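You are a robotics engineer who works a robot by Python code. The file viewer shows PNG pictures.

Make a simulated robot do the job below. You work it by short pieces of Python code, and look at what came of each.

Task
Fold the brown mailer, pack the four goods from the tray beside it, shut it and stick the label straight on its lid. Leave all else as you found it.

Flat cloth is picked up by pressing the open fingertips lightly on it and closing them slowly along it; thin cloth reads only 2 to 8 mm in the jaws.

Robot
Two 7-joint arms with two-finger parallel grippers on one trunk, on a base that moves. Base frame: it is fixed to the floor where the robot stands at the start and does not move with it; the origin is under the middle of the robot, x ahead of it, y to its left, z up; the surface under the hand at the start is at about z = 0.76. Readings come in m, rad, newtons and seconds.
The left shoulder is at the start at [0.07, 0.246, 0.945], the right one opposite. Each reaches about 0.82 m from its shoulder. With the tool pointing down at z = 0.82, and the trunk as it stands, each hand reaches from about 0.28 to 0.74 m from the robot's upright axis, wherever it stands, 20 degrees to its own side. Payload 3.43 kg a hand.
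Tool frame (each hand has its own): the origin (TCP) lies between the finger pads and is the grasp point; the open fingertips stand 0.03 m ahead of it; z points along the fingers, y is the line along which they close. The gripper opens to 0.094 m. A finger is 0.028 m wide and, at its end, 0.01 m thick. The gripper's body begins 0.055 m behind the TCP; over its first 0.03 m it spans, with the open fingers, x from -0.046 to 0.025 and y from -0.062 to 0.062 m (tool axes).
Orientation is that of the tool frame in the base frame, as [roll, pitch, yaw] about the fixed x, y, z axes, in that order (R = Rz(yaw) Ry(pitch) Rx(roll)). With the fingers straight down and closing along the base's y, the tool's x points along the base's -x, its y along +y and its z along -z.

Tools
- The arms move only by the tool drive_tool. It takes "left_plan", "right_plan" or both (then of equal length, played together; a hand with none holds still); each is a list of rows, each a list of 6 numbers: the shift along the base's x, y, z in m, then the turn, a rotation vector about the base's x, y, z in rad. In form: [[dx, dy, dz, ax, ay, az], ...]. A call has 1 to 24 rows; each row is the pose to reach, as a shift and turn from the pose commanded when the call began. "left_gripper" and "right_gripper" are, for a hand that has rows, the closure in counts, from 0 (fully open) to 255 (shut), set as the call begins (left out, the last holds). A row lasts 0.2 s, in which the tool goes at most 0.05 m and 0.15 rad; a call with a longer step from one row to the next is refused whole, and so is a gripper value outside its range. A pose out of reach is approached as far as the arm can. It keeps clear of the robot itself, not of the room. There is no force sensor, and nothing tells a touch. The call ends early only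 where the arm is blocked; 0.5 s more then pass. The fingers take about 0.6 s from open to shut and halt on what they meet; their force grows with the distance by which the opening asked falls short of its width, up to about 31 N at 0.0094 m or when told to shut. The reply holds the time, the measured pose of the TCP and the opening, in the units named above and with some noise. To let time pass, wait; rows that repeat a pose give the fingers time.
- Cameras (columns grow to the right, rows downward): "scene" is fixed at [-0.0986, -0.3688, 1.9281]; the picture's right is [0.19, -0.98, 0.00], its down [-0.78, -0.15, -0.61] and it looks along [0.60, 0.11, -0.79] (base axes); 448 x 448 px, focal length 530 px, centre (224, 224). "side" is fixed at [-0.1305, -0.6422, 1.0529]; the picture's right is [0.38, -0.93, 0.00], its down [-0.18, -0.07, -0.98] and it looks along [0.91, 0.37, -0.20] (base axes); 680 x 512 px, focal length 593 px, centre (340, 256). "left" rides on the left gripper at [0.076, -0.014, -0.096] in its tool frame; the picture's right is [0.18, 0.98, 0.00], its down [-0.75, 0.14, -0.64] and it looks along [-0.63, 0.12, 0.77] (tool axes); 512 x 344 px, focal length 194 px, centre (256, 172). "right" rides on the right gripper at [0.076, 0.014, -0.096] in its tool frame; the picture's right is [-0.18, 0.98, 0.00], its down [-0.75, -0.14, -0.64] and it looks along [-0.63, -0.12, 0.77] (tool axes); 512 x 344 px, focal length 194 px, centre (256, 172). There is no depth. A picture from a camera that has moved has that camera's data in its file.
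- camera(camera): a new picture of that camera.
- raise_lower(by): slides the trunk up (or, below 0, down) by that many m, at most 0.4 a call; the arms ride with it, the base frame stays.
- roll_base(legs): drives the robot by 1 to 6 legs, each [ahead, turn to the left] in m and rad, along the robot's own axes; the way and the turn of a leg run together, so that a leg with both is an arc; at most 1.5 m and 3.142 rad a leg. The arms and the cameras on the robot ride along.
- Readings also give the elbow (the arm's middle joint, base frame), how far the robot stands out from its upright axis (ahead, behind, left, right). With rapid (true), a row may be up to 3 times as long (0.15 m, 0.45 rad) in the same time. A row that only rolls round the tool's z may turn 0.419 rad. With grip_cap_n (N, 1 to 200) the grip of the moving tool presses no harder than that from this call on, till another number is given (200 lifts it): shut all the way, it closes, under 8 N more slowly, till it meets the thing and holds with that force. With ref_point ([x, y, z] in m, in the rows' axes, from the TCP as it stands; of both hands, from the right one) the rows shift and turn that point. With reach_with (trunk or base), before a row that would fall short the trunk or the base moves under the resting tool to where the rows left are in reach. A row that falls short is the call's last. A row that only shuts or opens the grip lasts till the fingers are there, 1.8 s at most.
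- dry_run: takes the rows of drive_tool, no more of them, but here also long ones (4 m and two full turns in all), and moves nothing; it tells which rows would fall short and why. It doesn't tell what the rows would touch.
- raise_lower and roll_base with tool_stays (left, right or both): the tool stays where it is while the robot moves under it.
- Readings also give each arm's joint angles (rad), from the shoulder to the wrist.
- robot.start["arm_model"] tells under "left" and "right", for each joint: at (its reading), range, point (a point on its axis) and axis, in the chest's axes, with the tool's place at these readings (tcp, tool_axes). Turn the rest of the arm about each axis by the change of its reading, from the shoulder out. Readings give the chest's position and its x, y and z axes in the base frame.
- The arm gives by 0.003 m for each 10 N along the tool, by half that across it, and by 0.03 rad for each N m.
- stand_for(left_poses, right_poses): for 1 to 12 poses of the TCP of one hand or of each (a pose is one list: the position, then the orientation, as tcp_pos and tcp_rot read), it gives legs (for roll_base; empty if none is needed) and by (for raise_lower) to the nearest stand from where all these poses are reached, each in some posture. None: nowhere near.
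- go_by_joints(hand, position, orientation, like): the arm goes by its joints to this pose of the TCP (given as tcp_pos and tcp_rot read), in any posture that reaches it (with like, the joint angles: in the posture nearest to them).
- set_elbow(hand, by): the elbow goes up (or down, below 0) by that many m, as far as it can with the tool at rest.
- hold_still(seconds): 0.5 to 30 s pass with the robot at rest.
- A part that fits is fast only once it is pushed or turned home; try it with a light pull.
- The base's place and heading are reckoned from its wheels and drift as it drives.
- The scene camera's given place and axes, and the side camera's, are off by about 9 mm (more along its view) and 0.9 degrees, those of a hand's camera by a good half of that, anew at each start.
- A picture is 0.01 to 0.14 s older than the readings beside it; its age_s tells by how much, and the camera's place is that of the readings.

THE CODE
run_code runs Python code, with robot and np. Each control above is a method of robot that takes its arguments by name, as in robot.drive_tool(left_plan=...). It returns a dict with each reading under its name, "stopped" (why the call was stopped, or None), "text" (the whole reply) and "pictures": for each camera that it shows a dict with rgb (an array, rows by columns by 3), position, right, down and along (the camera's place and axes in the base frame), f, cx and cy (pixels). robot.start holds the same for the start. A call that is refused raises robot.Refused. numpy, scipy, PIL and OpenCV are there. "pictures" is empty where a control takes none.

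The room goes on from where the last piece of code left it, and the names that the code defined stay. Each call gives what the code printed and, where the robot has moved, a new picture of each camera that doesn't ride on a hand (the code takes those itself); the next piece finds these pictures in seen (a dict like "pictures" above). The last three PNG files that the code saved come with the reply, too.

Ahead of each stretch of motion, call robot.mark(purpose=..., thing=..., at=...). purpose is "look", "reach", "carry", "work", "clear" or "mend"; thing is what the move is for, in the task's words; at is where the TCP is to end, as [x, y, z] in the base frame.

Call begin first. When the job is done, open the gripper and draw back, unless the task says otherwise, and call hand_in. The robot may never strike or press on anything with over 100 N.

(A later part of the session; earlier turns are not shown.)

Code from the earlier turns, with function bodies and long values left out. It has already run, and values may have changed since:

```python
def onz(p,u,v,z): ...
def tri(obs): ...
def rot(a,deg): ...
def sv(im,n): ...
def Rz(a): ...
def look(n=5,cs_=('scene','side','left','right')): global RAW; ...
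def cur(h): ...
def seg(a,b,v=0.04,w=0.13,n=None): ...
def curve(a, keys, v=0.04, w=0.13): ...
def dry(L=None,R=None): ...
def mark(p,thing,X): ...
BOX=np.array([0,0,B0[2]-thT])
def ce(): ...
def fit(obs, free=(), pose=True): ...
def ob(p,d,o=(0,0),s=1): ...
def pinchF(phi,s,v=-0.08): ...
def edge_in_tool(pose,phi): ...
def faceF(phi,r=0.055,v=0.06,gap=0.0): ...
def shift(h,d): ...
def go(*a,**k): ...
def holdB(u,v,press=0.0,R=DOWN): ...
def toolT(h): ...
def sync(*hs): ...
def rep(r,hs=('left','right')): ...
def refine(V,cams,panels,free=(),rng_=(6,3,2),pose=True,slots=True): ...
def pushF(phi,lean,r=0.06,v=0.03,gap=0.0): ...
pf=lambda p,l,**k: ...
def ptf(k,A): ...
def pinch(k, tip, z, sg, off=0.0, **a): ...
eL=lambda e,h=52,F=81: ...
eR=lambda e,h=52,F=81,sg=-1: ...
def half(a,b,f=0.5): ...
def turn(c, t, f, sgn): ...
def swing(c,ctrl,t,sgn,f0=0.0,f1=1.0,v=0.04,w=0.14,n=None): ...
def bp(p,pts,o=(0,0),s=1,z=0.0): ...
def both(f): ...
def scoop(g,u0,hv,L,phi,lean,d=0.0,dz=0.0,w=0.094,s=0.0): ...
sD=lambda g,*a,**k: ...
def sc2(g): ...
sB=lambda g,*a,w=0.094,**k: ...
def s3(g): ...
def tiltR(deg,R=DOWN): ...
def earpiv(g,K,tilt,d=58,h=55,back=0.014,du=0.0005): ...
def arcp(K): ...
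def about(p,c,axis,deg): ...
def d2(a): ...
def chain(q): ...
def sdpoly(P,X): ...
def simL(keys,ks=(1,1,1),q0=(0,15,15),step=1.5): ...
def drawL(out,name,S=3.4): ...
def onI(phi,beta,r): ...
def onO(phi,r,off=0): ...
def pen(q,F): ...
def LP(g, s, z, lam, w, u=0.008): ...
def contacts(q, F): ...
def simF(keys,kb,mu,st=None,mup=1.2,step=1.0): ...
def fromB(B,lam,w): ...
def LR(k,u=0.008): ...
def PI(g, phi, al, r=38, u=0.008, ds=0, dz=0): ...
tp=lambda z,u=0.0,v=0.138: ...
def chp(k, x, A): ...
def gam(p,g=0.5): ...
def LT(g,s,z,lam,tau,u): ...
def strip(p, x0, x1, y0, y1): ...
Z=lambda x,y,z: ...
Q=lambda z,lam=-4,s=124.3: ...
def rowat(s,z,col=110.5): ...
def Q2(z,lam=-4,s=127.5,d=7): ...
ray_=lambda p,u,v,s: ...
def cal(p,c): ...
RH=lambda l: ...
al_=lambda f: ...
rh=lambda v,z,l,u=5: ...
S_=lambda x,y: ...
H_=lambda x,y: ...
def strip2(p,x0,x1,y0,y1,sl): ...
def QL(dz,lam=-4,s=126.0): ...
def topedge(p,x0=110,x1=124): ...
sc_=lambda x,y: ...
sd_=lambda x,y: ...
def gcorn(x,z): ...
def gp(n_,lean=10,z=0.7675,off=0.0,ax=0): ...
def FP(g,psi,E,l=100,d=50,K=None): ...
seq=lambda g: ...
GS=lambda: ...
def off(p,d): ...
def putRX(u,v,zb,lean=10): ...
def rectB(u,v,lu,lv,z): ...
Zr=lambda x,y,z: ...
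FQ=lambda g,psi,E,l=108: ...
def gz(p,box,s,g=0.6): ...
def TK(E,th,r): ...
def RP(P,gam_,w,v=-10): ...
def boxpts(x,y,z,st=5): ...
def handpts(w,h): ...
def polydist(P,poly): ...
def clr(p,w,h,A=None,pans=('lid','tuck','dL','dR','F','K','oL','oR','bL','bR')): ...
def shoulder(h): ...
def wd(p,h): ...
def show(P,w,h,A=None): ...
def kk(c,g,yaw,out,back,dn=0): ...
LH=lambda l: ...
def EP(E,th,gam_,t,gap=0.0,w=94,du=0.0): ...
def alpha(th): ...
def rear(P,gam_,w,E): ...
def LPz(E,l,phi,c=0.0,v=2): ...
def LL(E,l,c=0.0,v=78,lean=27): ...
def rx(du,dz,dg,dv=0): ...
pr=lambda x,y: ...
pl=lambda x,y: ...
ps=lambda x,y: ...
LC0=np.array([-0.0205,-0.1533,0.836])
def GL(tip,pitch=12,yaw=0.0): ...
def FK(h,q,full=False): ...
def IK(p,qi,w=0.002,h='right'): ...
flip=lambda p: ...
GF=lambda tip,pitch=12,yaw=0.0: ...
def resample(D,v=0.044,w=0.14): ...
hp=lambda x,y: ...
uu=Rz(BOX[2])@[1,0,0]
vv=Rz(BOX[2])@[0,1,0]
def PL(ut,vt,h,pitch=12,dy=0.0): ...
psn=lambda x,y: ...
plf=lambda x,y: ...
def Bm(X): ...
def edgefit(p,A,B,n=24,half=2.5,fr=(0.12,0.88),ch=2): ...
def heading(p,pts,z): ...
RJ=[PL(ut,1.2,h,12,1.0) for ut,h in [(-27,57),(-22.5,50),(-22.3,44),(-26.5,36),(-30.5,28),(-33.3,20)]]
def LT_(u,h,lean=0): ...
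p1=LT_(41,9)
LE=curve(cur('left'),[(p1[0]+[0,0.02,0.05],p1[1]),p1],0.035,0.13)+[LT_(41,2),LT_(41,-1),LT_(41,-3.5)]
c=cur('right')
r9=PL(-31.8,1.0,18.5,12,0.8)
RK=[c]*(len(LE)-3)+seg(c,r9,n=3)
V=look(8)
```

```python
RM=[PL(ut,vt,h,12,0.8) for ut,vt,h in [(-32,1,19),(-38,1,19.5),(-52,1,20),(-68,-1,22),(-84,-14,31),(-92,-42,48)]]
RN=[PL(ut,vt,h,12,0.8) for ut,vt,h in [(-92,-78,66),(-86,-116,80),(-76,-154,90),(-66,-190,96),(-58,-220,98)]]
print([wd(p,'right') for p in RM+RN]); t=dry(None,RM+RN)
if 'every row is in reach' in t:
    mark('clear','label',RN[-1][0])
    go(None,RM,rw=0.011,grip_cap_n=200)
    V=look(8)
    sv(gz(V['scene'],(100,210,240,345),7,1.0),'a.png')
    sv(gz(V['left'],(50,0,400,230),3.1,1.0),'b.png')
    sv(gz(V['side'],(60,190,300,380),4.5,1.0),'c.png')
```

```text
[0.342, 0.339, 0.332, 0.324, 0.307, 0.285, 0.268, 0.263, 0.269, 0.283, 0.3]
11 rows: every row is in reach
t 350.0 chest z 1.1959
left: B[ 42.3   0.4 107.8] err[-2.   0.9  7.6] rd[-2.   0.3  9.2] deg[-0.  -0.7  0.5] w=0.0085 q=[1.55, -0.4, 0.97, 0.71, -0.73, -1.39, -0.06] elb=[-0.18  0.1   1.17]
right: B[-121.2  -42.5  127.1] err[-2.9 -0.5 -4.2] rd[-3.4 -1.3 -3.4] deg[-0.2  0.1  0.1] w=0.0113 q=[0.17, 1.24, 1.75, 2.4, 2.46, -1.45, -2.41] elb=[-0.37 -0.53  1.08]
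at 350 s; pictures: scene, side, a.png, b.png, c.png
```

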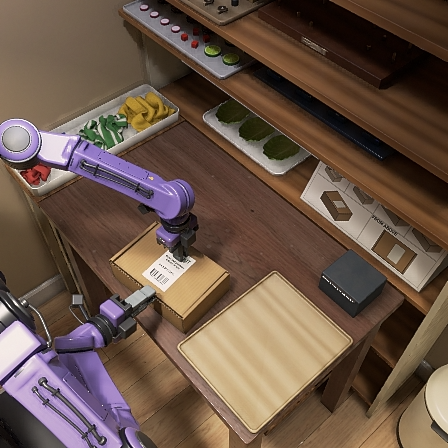

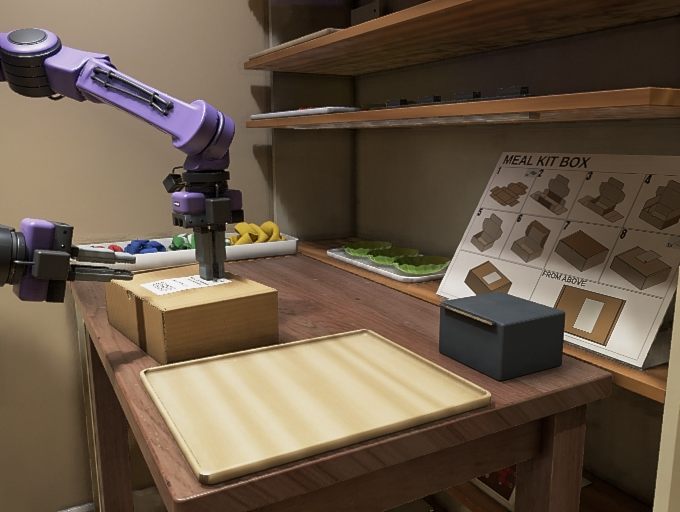

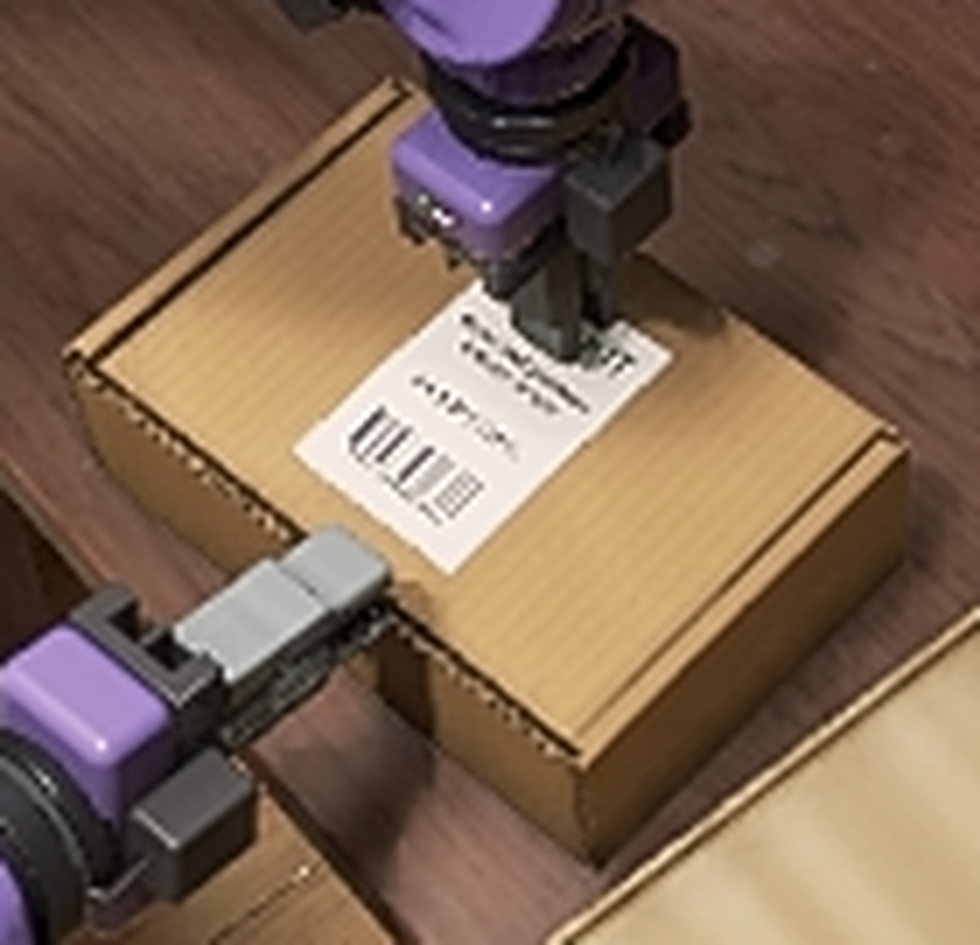

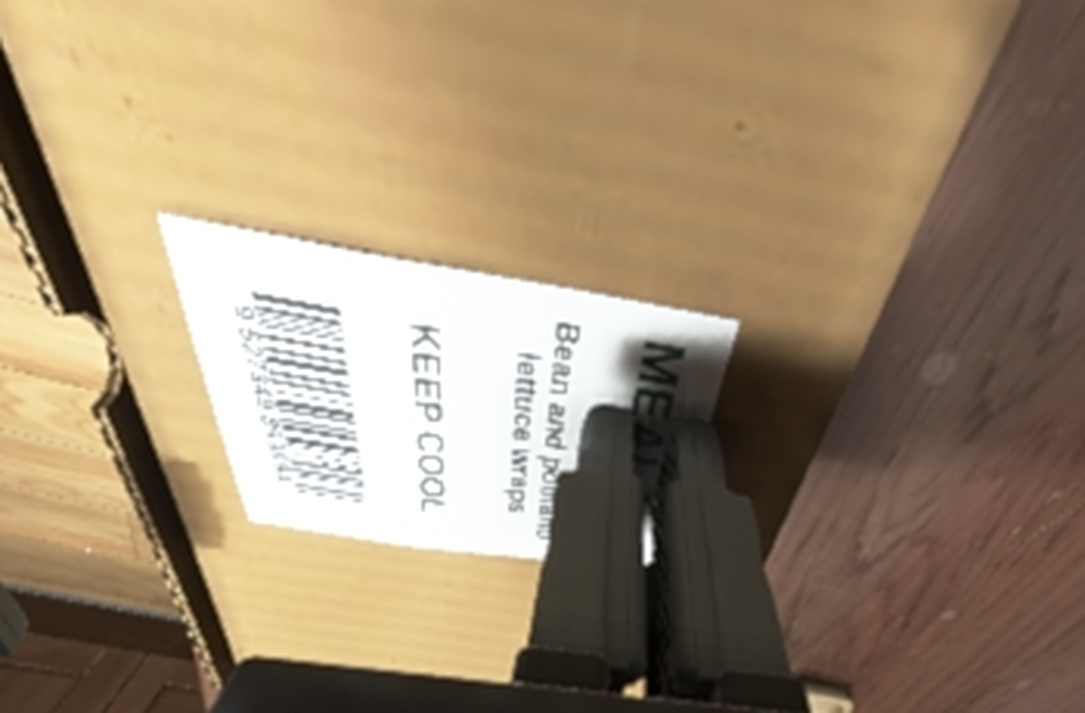

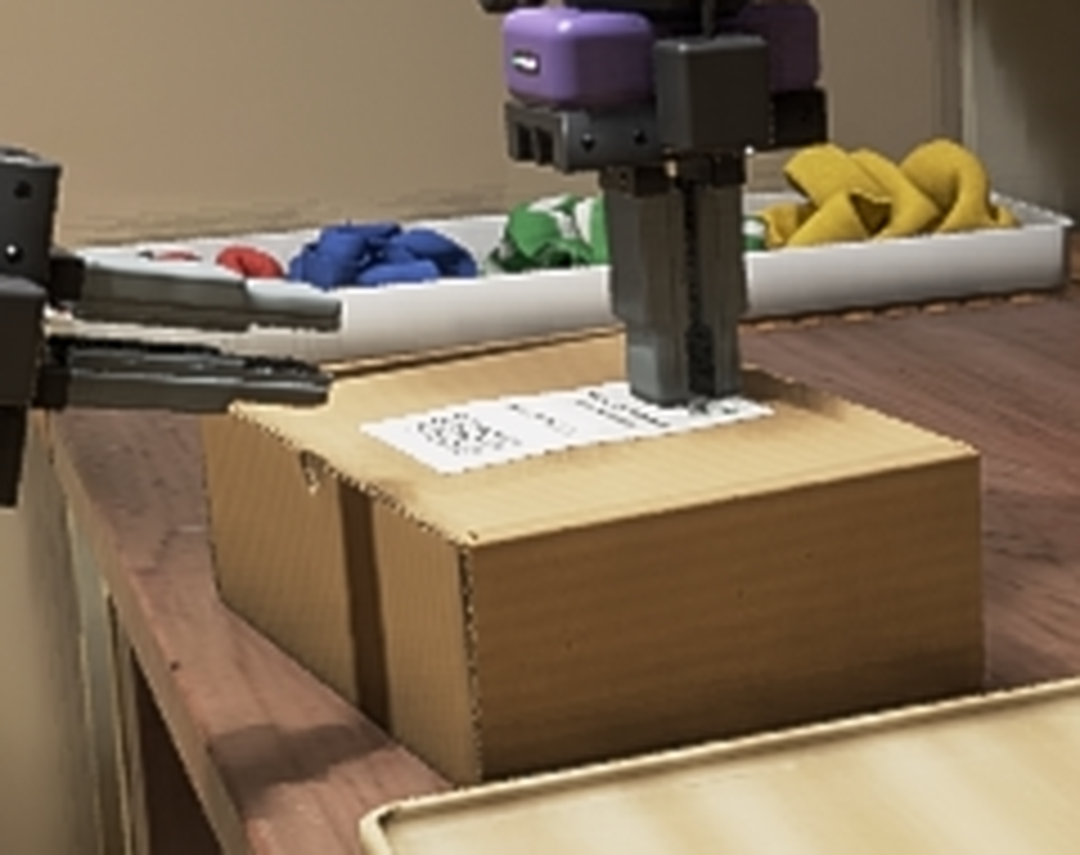

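```python
def pat(u0,u1,h): return [LT_(u0,5),LT_(u0,14),LT_((u0+u1)/2,17),LT_(u1+1,15),LT_(u1,7),LT_(u1,1),LT_(u1,h)]
mark('work','label (press it on)',LT_(0,-3.5)[0])
go(pat(41,1,-3.5),RN,rw=0.094)
mark('work','label (press it on)',LT_(-38,-4)[0])
go(pat(1,-38,-4.2),None)
V=look(8)
sv(gz(V['left'],(50,0,450,230),2.8,1.0),'b.png')
sv(gz(V['side'],(60,190,300,380),4.5,1.0),'c.png')
```

```text
t 351.8 chest z 1.1946
left: B[  0.6   0.5 106.1] err[-3.8  0.7  5.9] rd[-1.8 -1.1  7.2] deg[-0.  -0.5  0.5] w=0.0083 q=[1.64, -0.35, 0.97, 0.97, -0.77, -1.31, 0.08] elb=[-0.18  0.11  1.2 ]
right: B[ -84.2 -219.8  179. ] err[ 0.   0.6 -2.2] rd[-0.5 -0.5 -2.1] deg[-0.1  0.1  0.3] w=0.0938 q=[0.27, 1.84, 1.87, 2.35, 2.27, -1.04, -1.9] elb=[-0.4  -0.56  1.24]
t 353.6 chest z 1.1993
left: B[-37.5  -1.1 105.7] err[-2.7 -0.7  6.2] rd[-1.7 -1.2  6. ] deg[-0.1 -0.6  0.5] w=0.0083 q=[1.65, -0.31, 1.02, 1.14, -0.88, -1.28, 0.22] elb=[-0.17  0.12  1.2 ]
right: B[ -84.8 -220.5  178.5] err[-0.5 -0.3 -2.8] rd[-0.8  0.  -2.5] deg[-0.1  0.2  0.2] w=0.0938 q=[0.27, 1.83, 1.87, 2.34, 2.26, -1.05, -1.91] elb=[-0.4  -0.56  1.24]
at 354 s; pictures: scene, side, b.png, c.png
```

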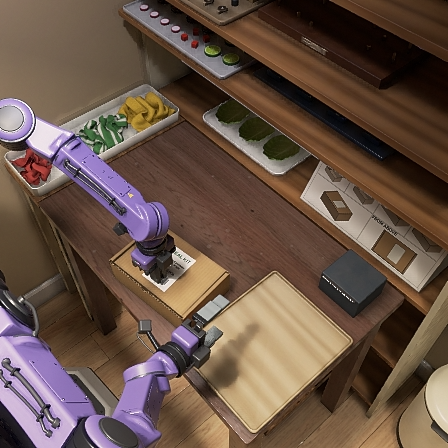

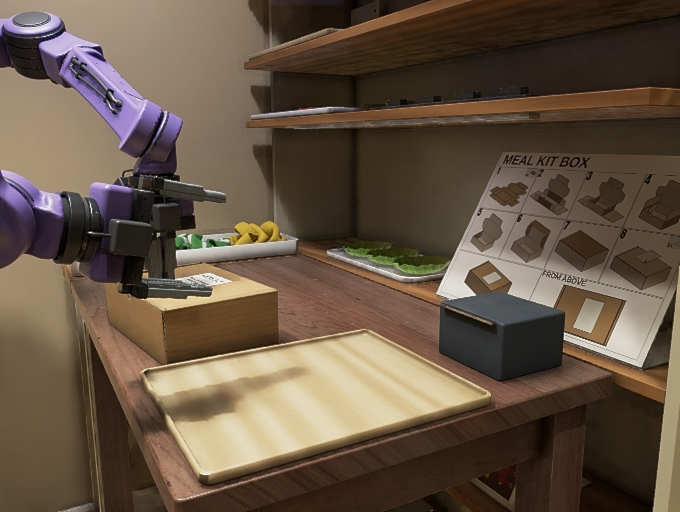

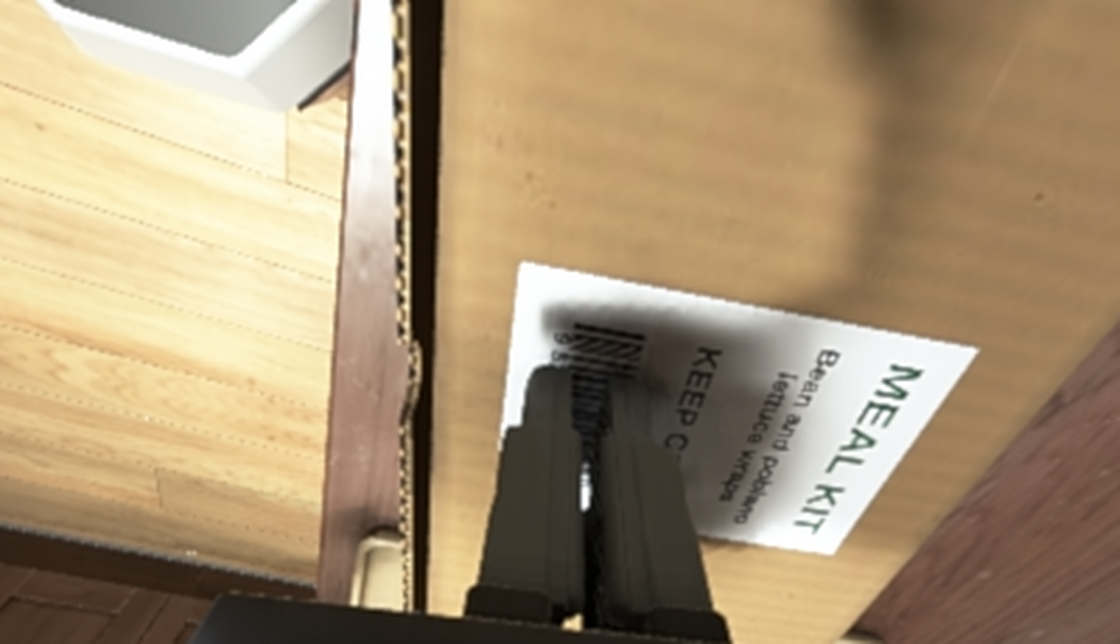

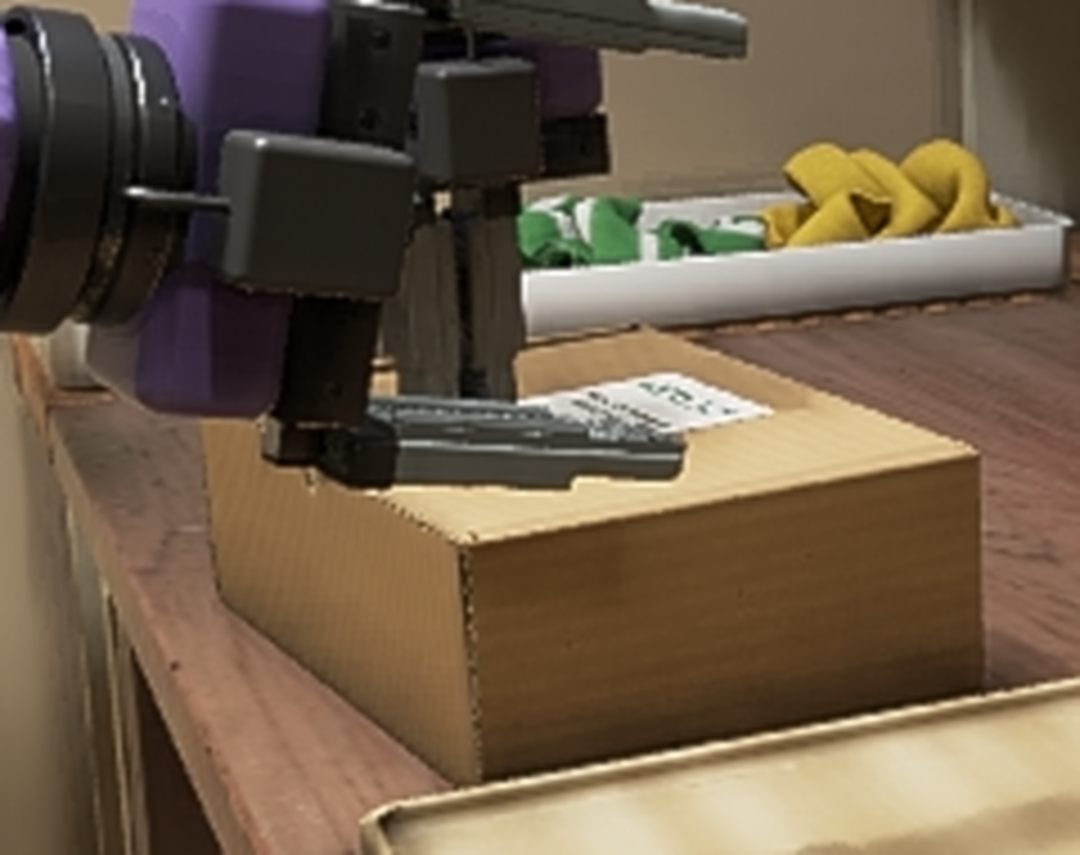

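```python
e1=LT_(-38,50); e2=off(LT_(-25,130,10),(-25,185,0))
mark('clear','label',e2[0])
go([LT_(-38,6),LT_(-38,24),e1],None)
V1=look(8,('left',))
go(curve(e1,[off(e1,(0,20,70)),e2],0.042),None,lw=0.094)
V=look(12)
sv(gz(V1['left'],(60,0,460,230),2.8,1.0),'b.png')
sv(gz(V['scene'],(100,210,240,345),7,1.0),'a.png')
sv(np.vstack([gz(V['left'],(100,0,420,230),3,0.9),gz(V['side'],(60,230,300,380),4,0.9)]),'c.png')
```

```text
t 354.9 chest z 1.1922
left: B[-37.4  -0.2 154.4] err[-2.7  0.2  0.7] rd[-2.5 -1.4  0.6] deg[-0.3 -0.2  0.4] w=0.0085 q=[1.78, -0.27, 1.08, 1.22, -0.79, -1.34, 0.25] elb=[-0.17  0.13  1.23]
right: B[ -83.8 -220.7  179.7] err[ 0.5 -0.3 -1.6] rd[ 0.3 -2.1 -2. ] deg[-0.1  0.2  0.4] w=0.0938 q=[0.28, 1.85, 1.87, 2.35, 2.27, -1.04, -1.91] elb=[-0.4  -0.56  1.25]
t 357.4 chest z 1.1968
left: B[-21.4 192.1 233.7] err[-0.2  0.9  0.5] rd[ 1.3 -0.5  1.4] deg[0.2 0.2 0.5] w=0.0937 q=[2.01, 0.52, 1.08, 1.95, -0.92, -1.22, 0.12] elb=[-0.21  0.36  1.3 ]
right: B[ -83.9 -220.8  179.3] err[ 0.5 -0.4 -1.9] rd[ 0.4 -2.1 -2.4] deg[-0.1  0.2  0.4] w=0.0938 q=[0.27, 1.84, 1.87, 2.34, 2.26, -1.05, -1.91] elb=[-0.4  -0.56  1.25]
at 357 s; pictures: scene, side, b.png, a.png, c.png
```

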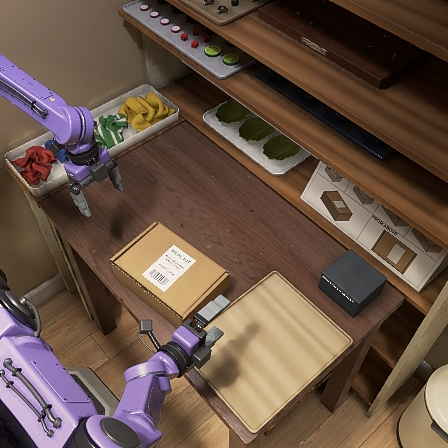

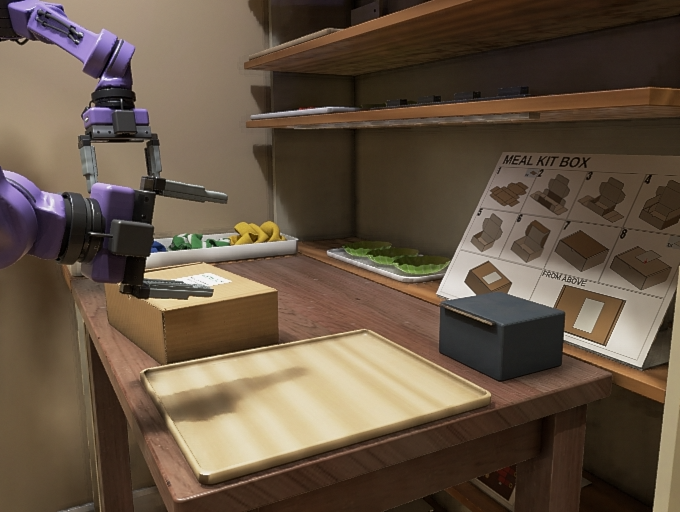

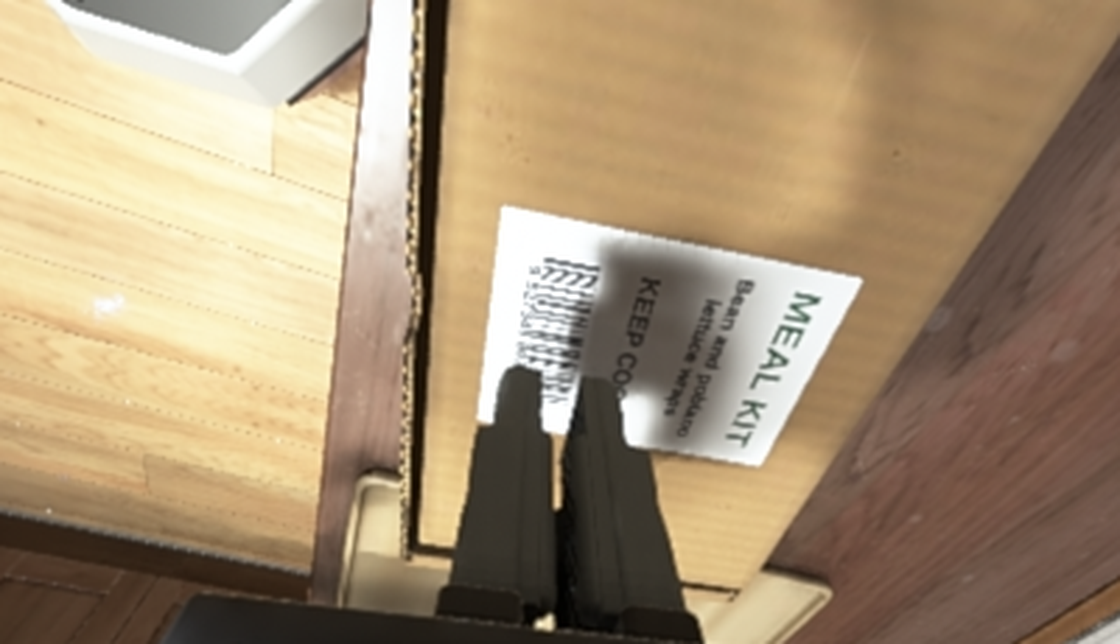

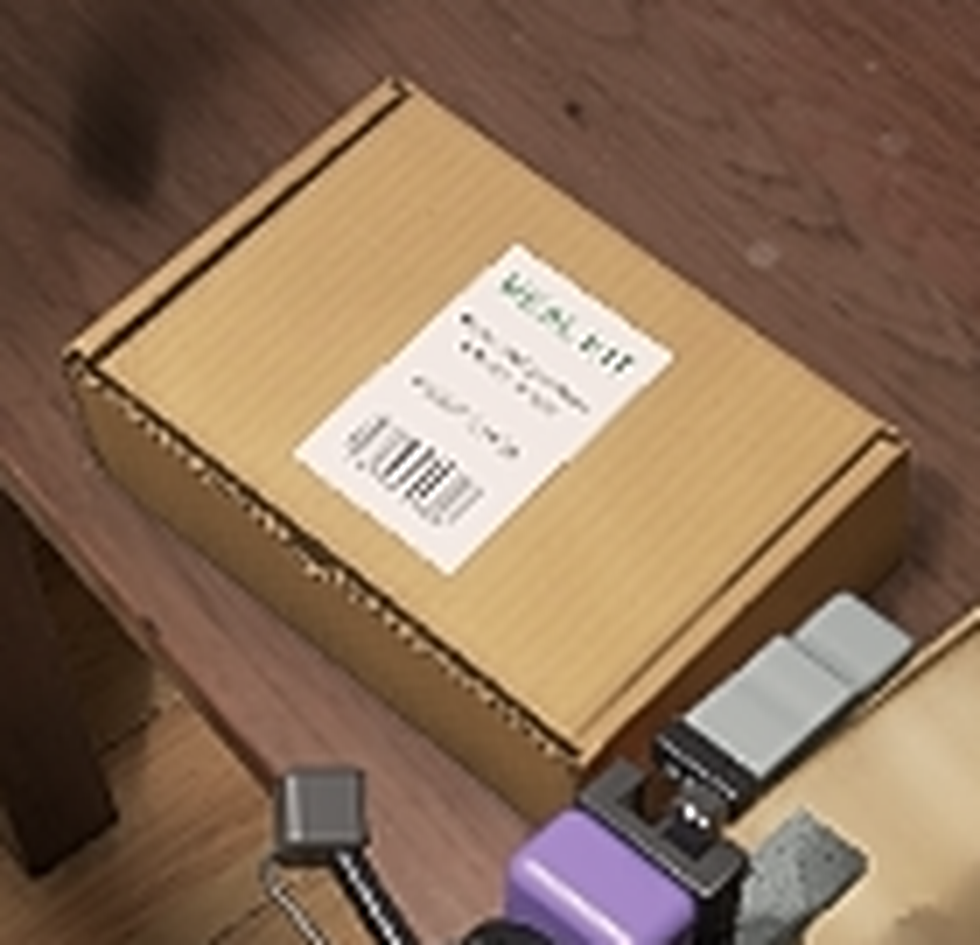

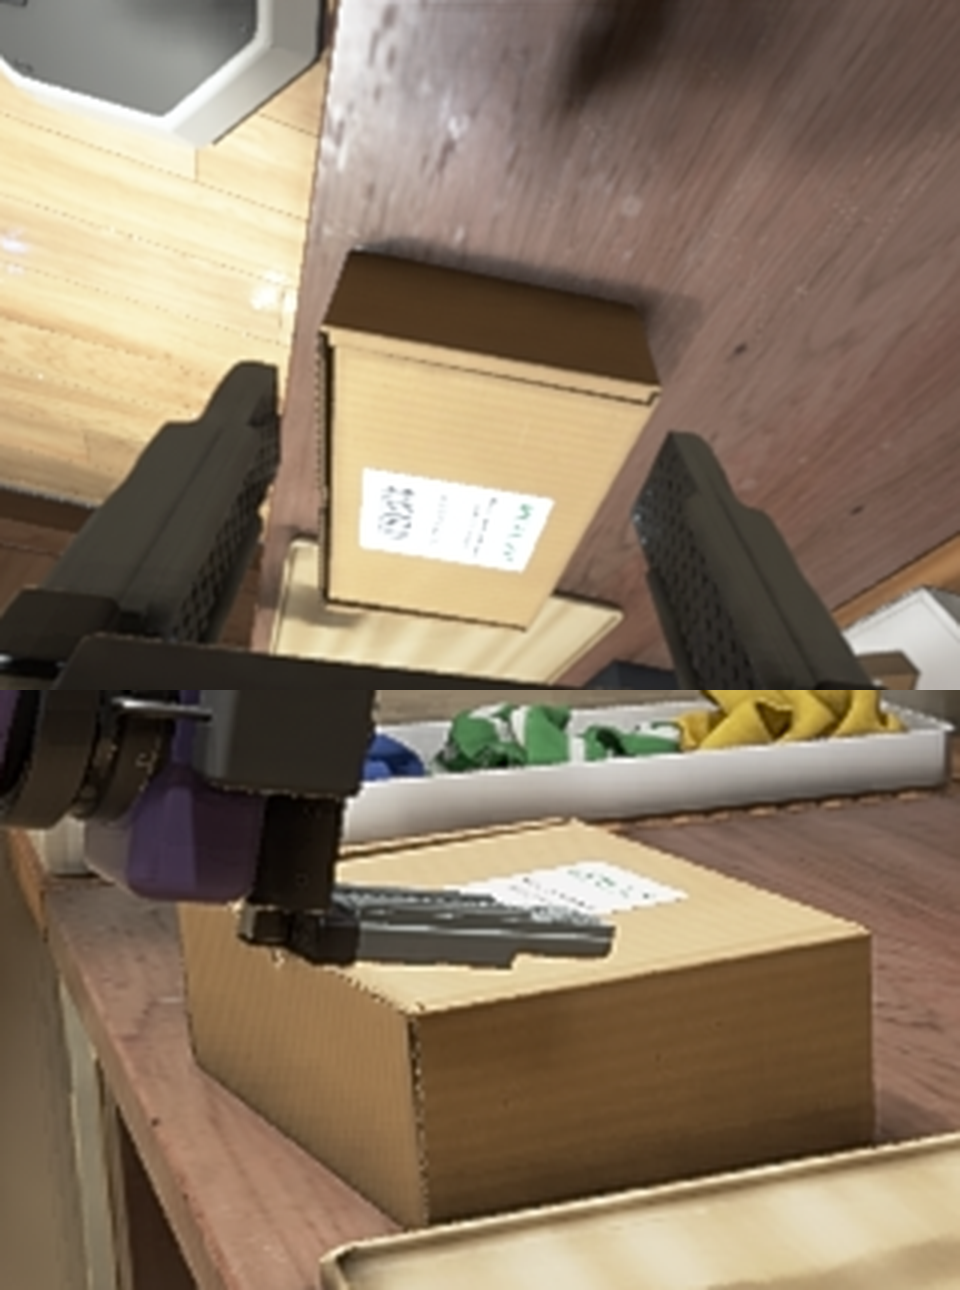

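```python
Vb=V
r=robot.hold_still(seconds=3)
V=look(12,('scene','side'))
print('change at box',np.abs(V['scene']['rgb'][215:335,105:235].astype(int)-Vb['scene']['rgb'][215:335,105:235]).mean().round(2))
p=V['scene']; cs={'FL':psn(293,455),'FR':psn(449,578),'BR':psn(674,354),'BL':psn(514,241)}
for a,b in [('FL','BL'),('FR','BR'),('BL','BR'),('FL','FR')]: print('label',a,b,heading(p,edgefit(p,cs[a],cs[b],half=1.8),0.837))
print('box back',heading(p,edgefit(p,psn(412,95),psn(890,430),ch=0,half=1.5),0.8375),'right',heading(p,edgefit(p,psn(595,757),psn(900,455),ch=0,half=1.5),0.8375))
s0=robot.start['pictures']
sv(np.hstack([gz(s0['scene'],(0,0,448,448),1.4,1),gz(V['scene'],(0,0,448,448),1.4,1)]),'a.png')
sv(np.hstack([gz(s0['side'],(0,0,680,512),1,1),gz(V['side'],(0,0,680,512),1,1)]),'b.png')
```

```text
change at box 0.73
label FL BL (array([-3. , 37.4]), np.float64(2.08))
label FR BR (array([ -1.8, -39.6]), np.float64(1.36))
label BL BR (array([56.7,  1.1]), np.float64(1.01))
label FL FR (array([-59.6,  -4.4]), np.float64(1.12))
box back (array([83.5, -2.8]), np.float64(0.45)) right (array([  -0.9, -125.8]), np.float64(0.09))
at 360 s; pictures: scene, side, a.png, b.png
```

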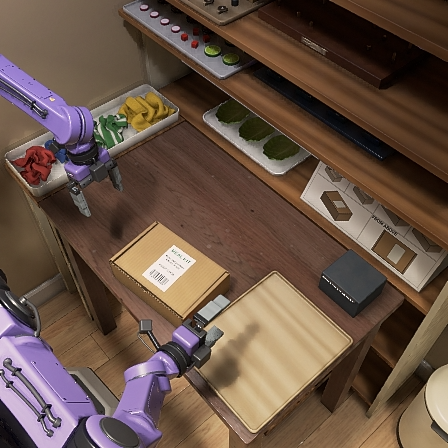

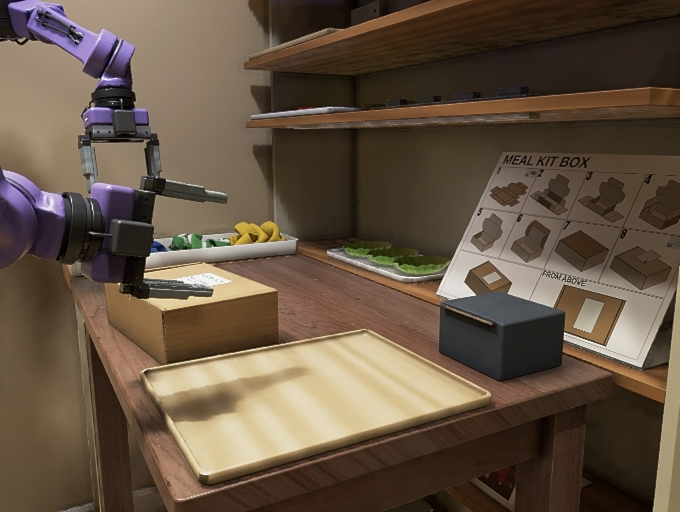

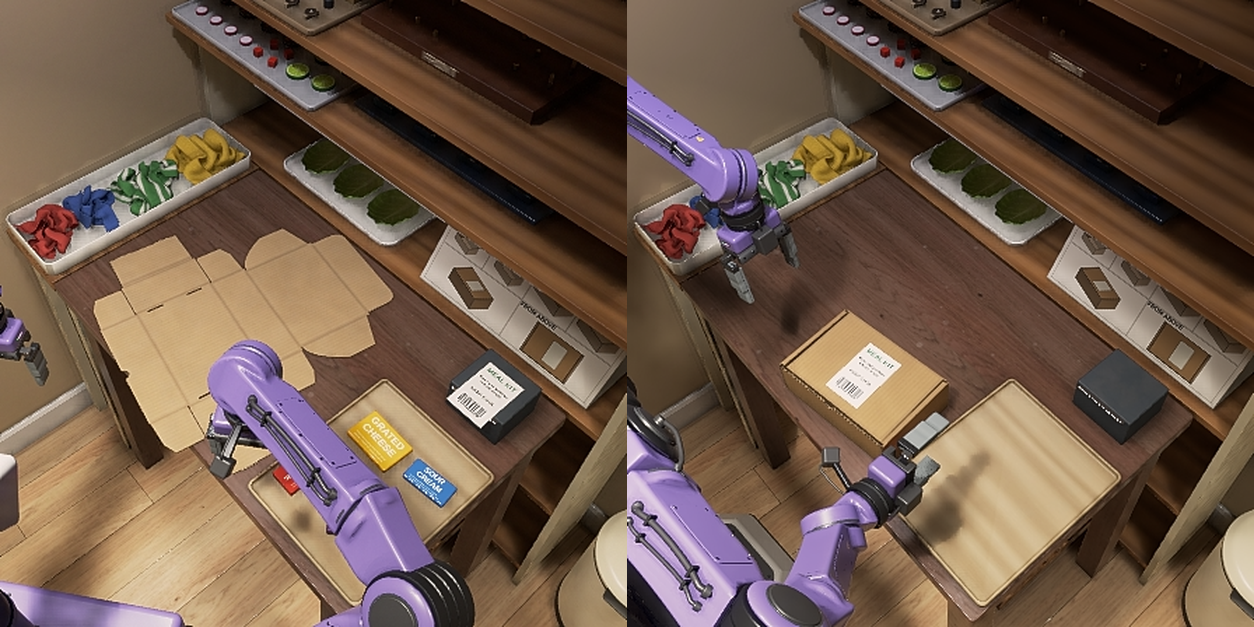

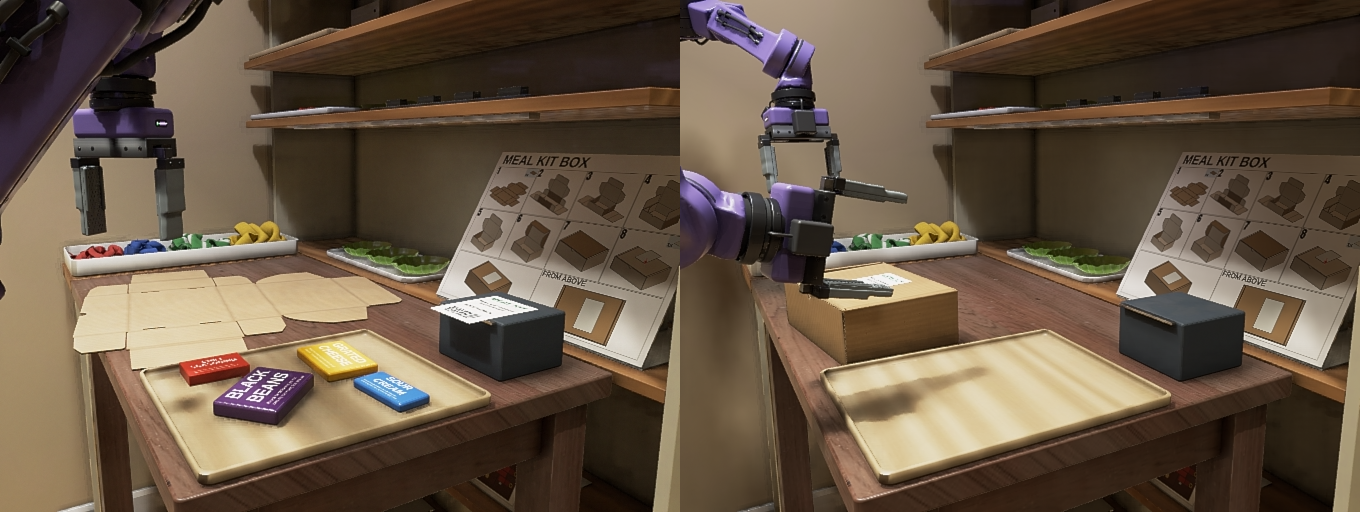

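Request:
hand_in()

```text
Handed in.
```

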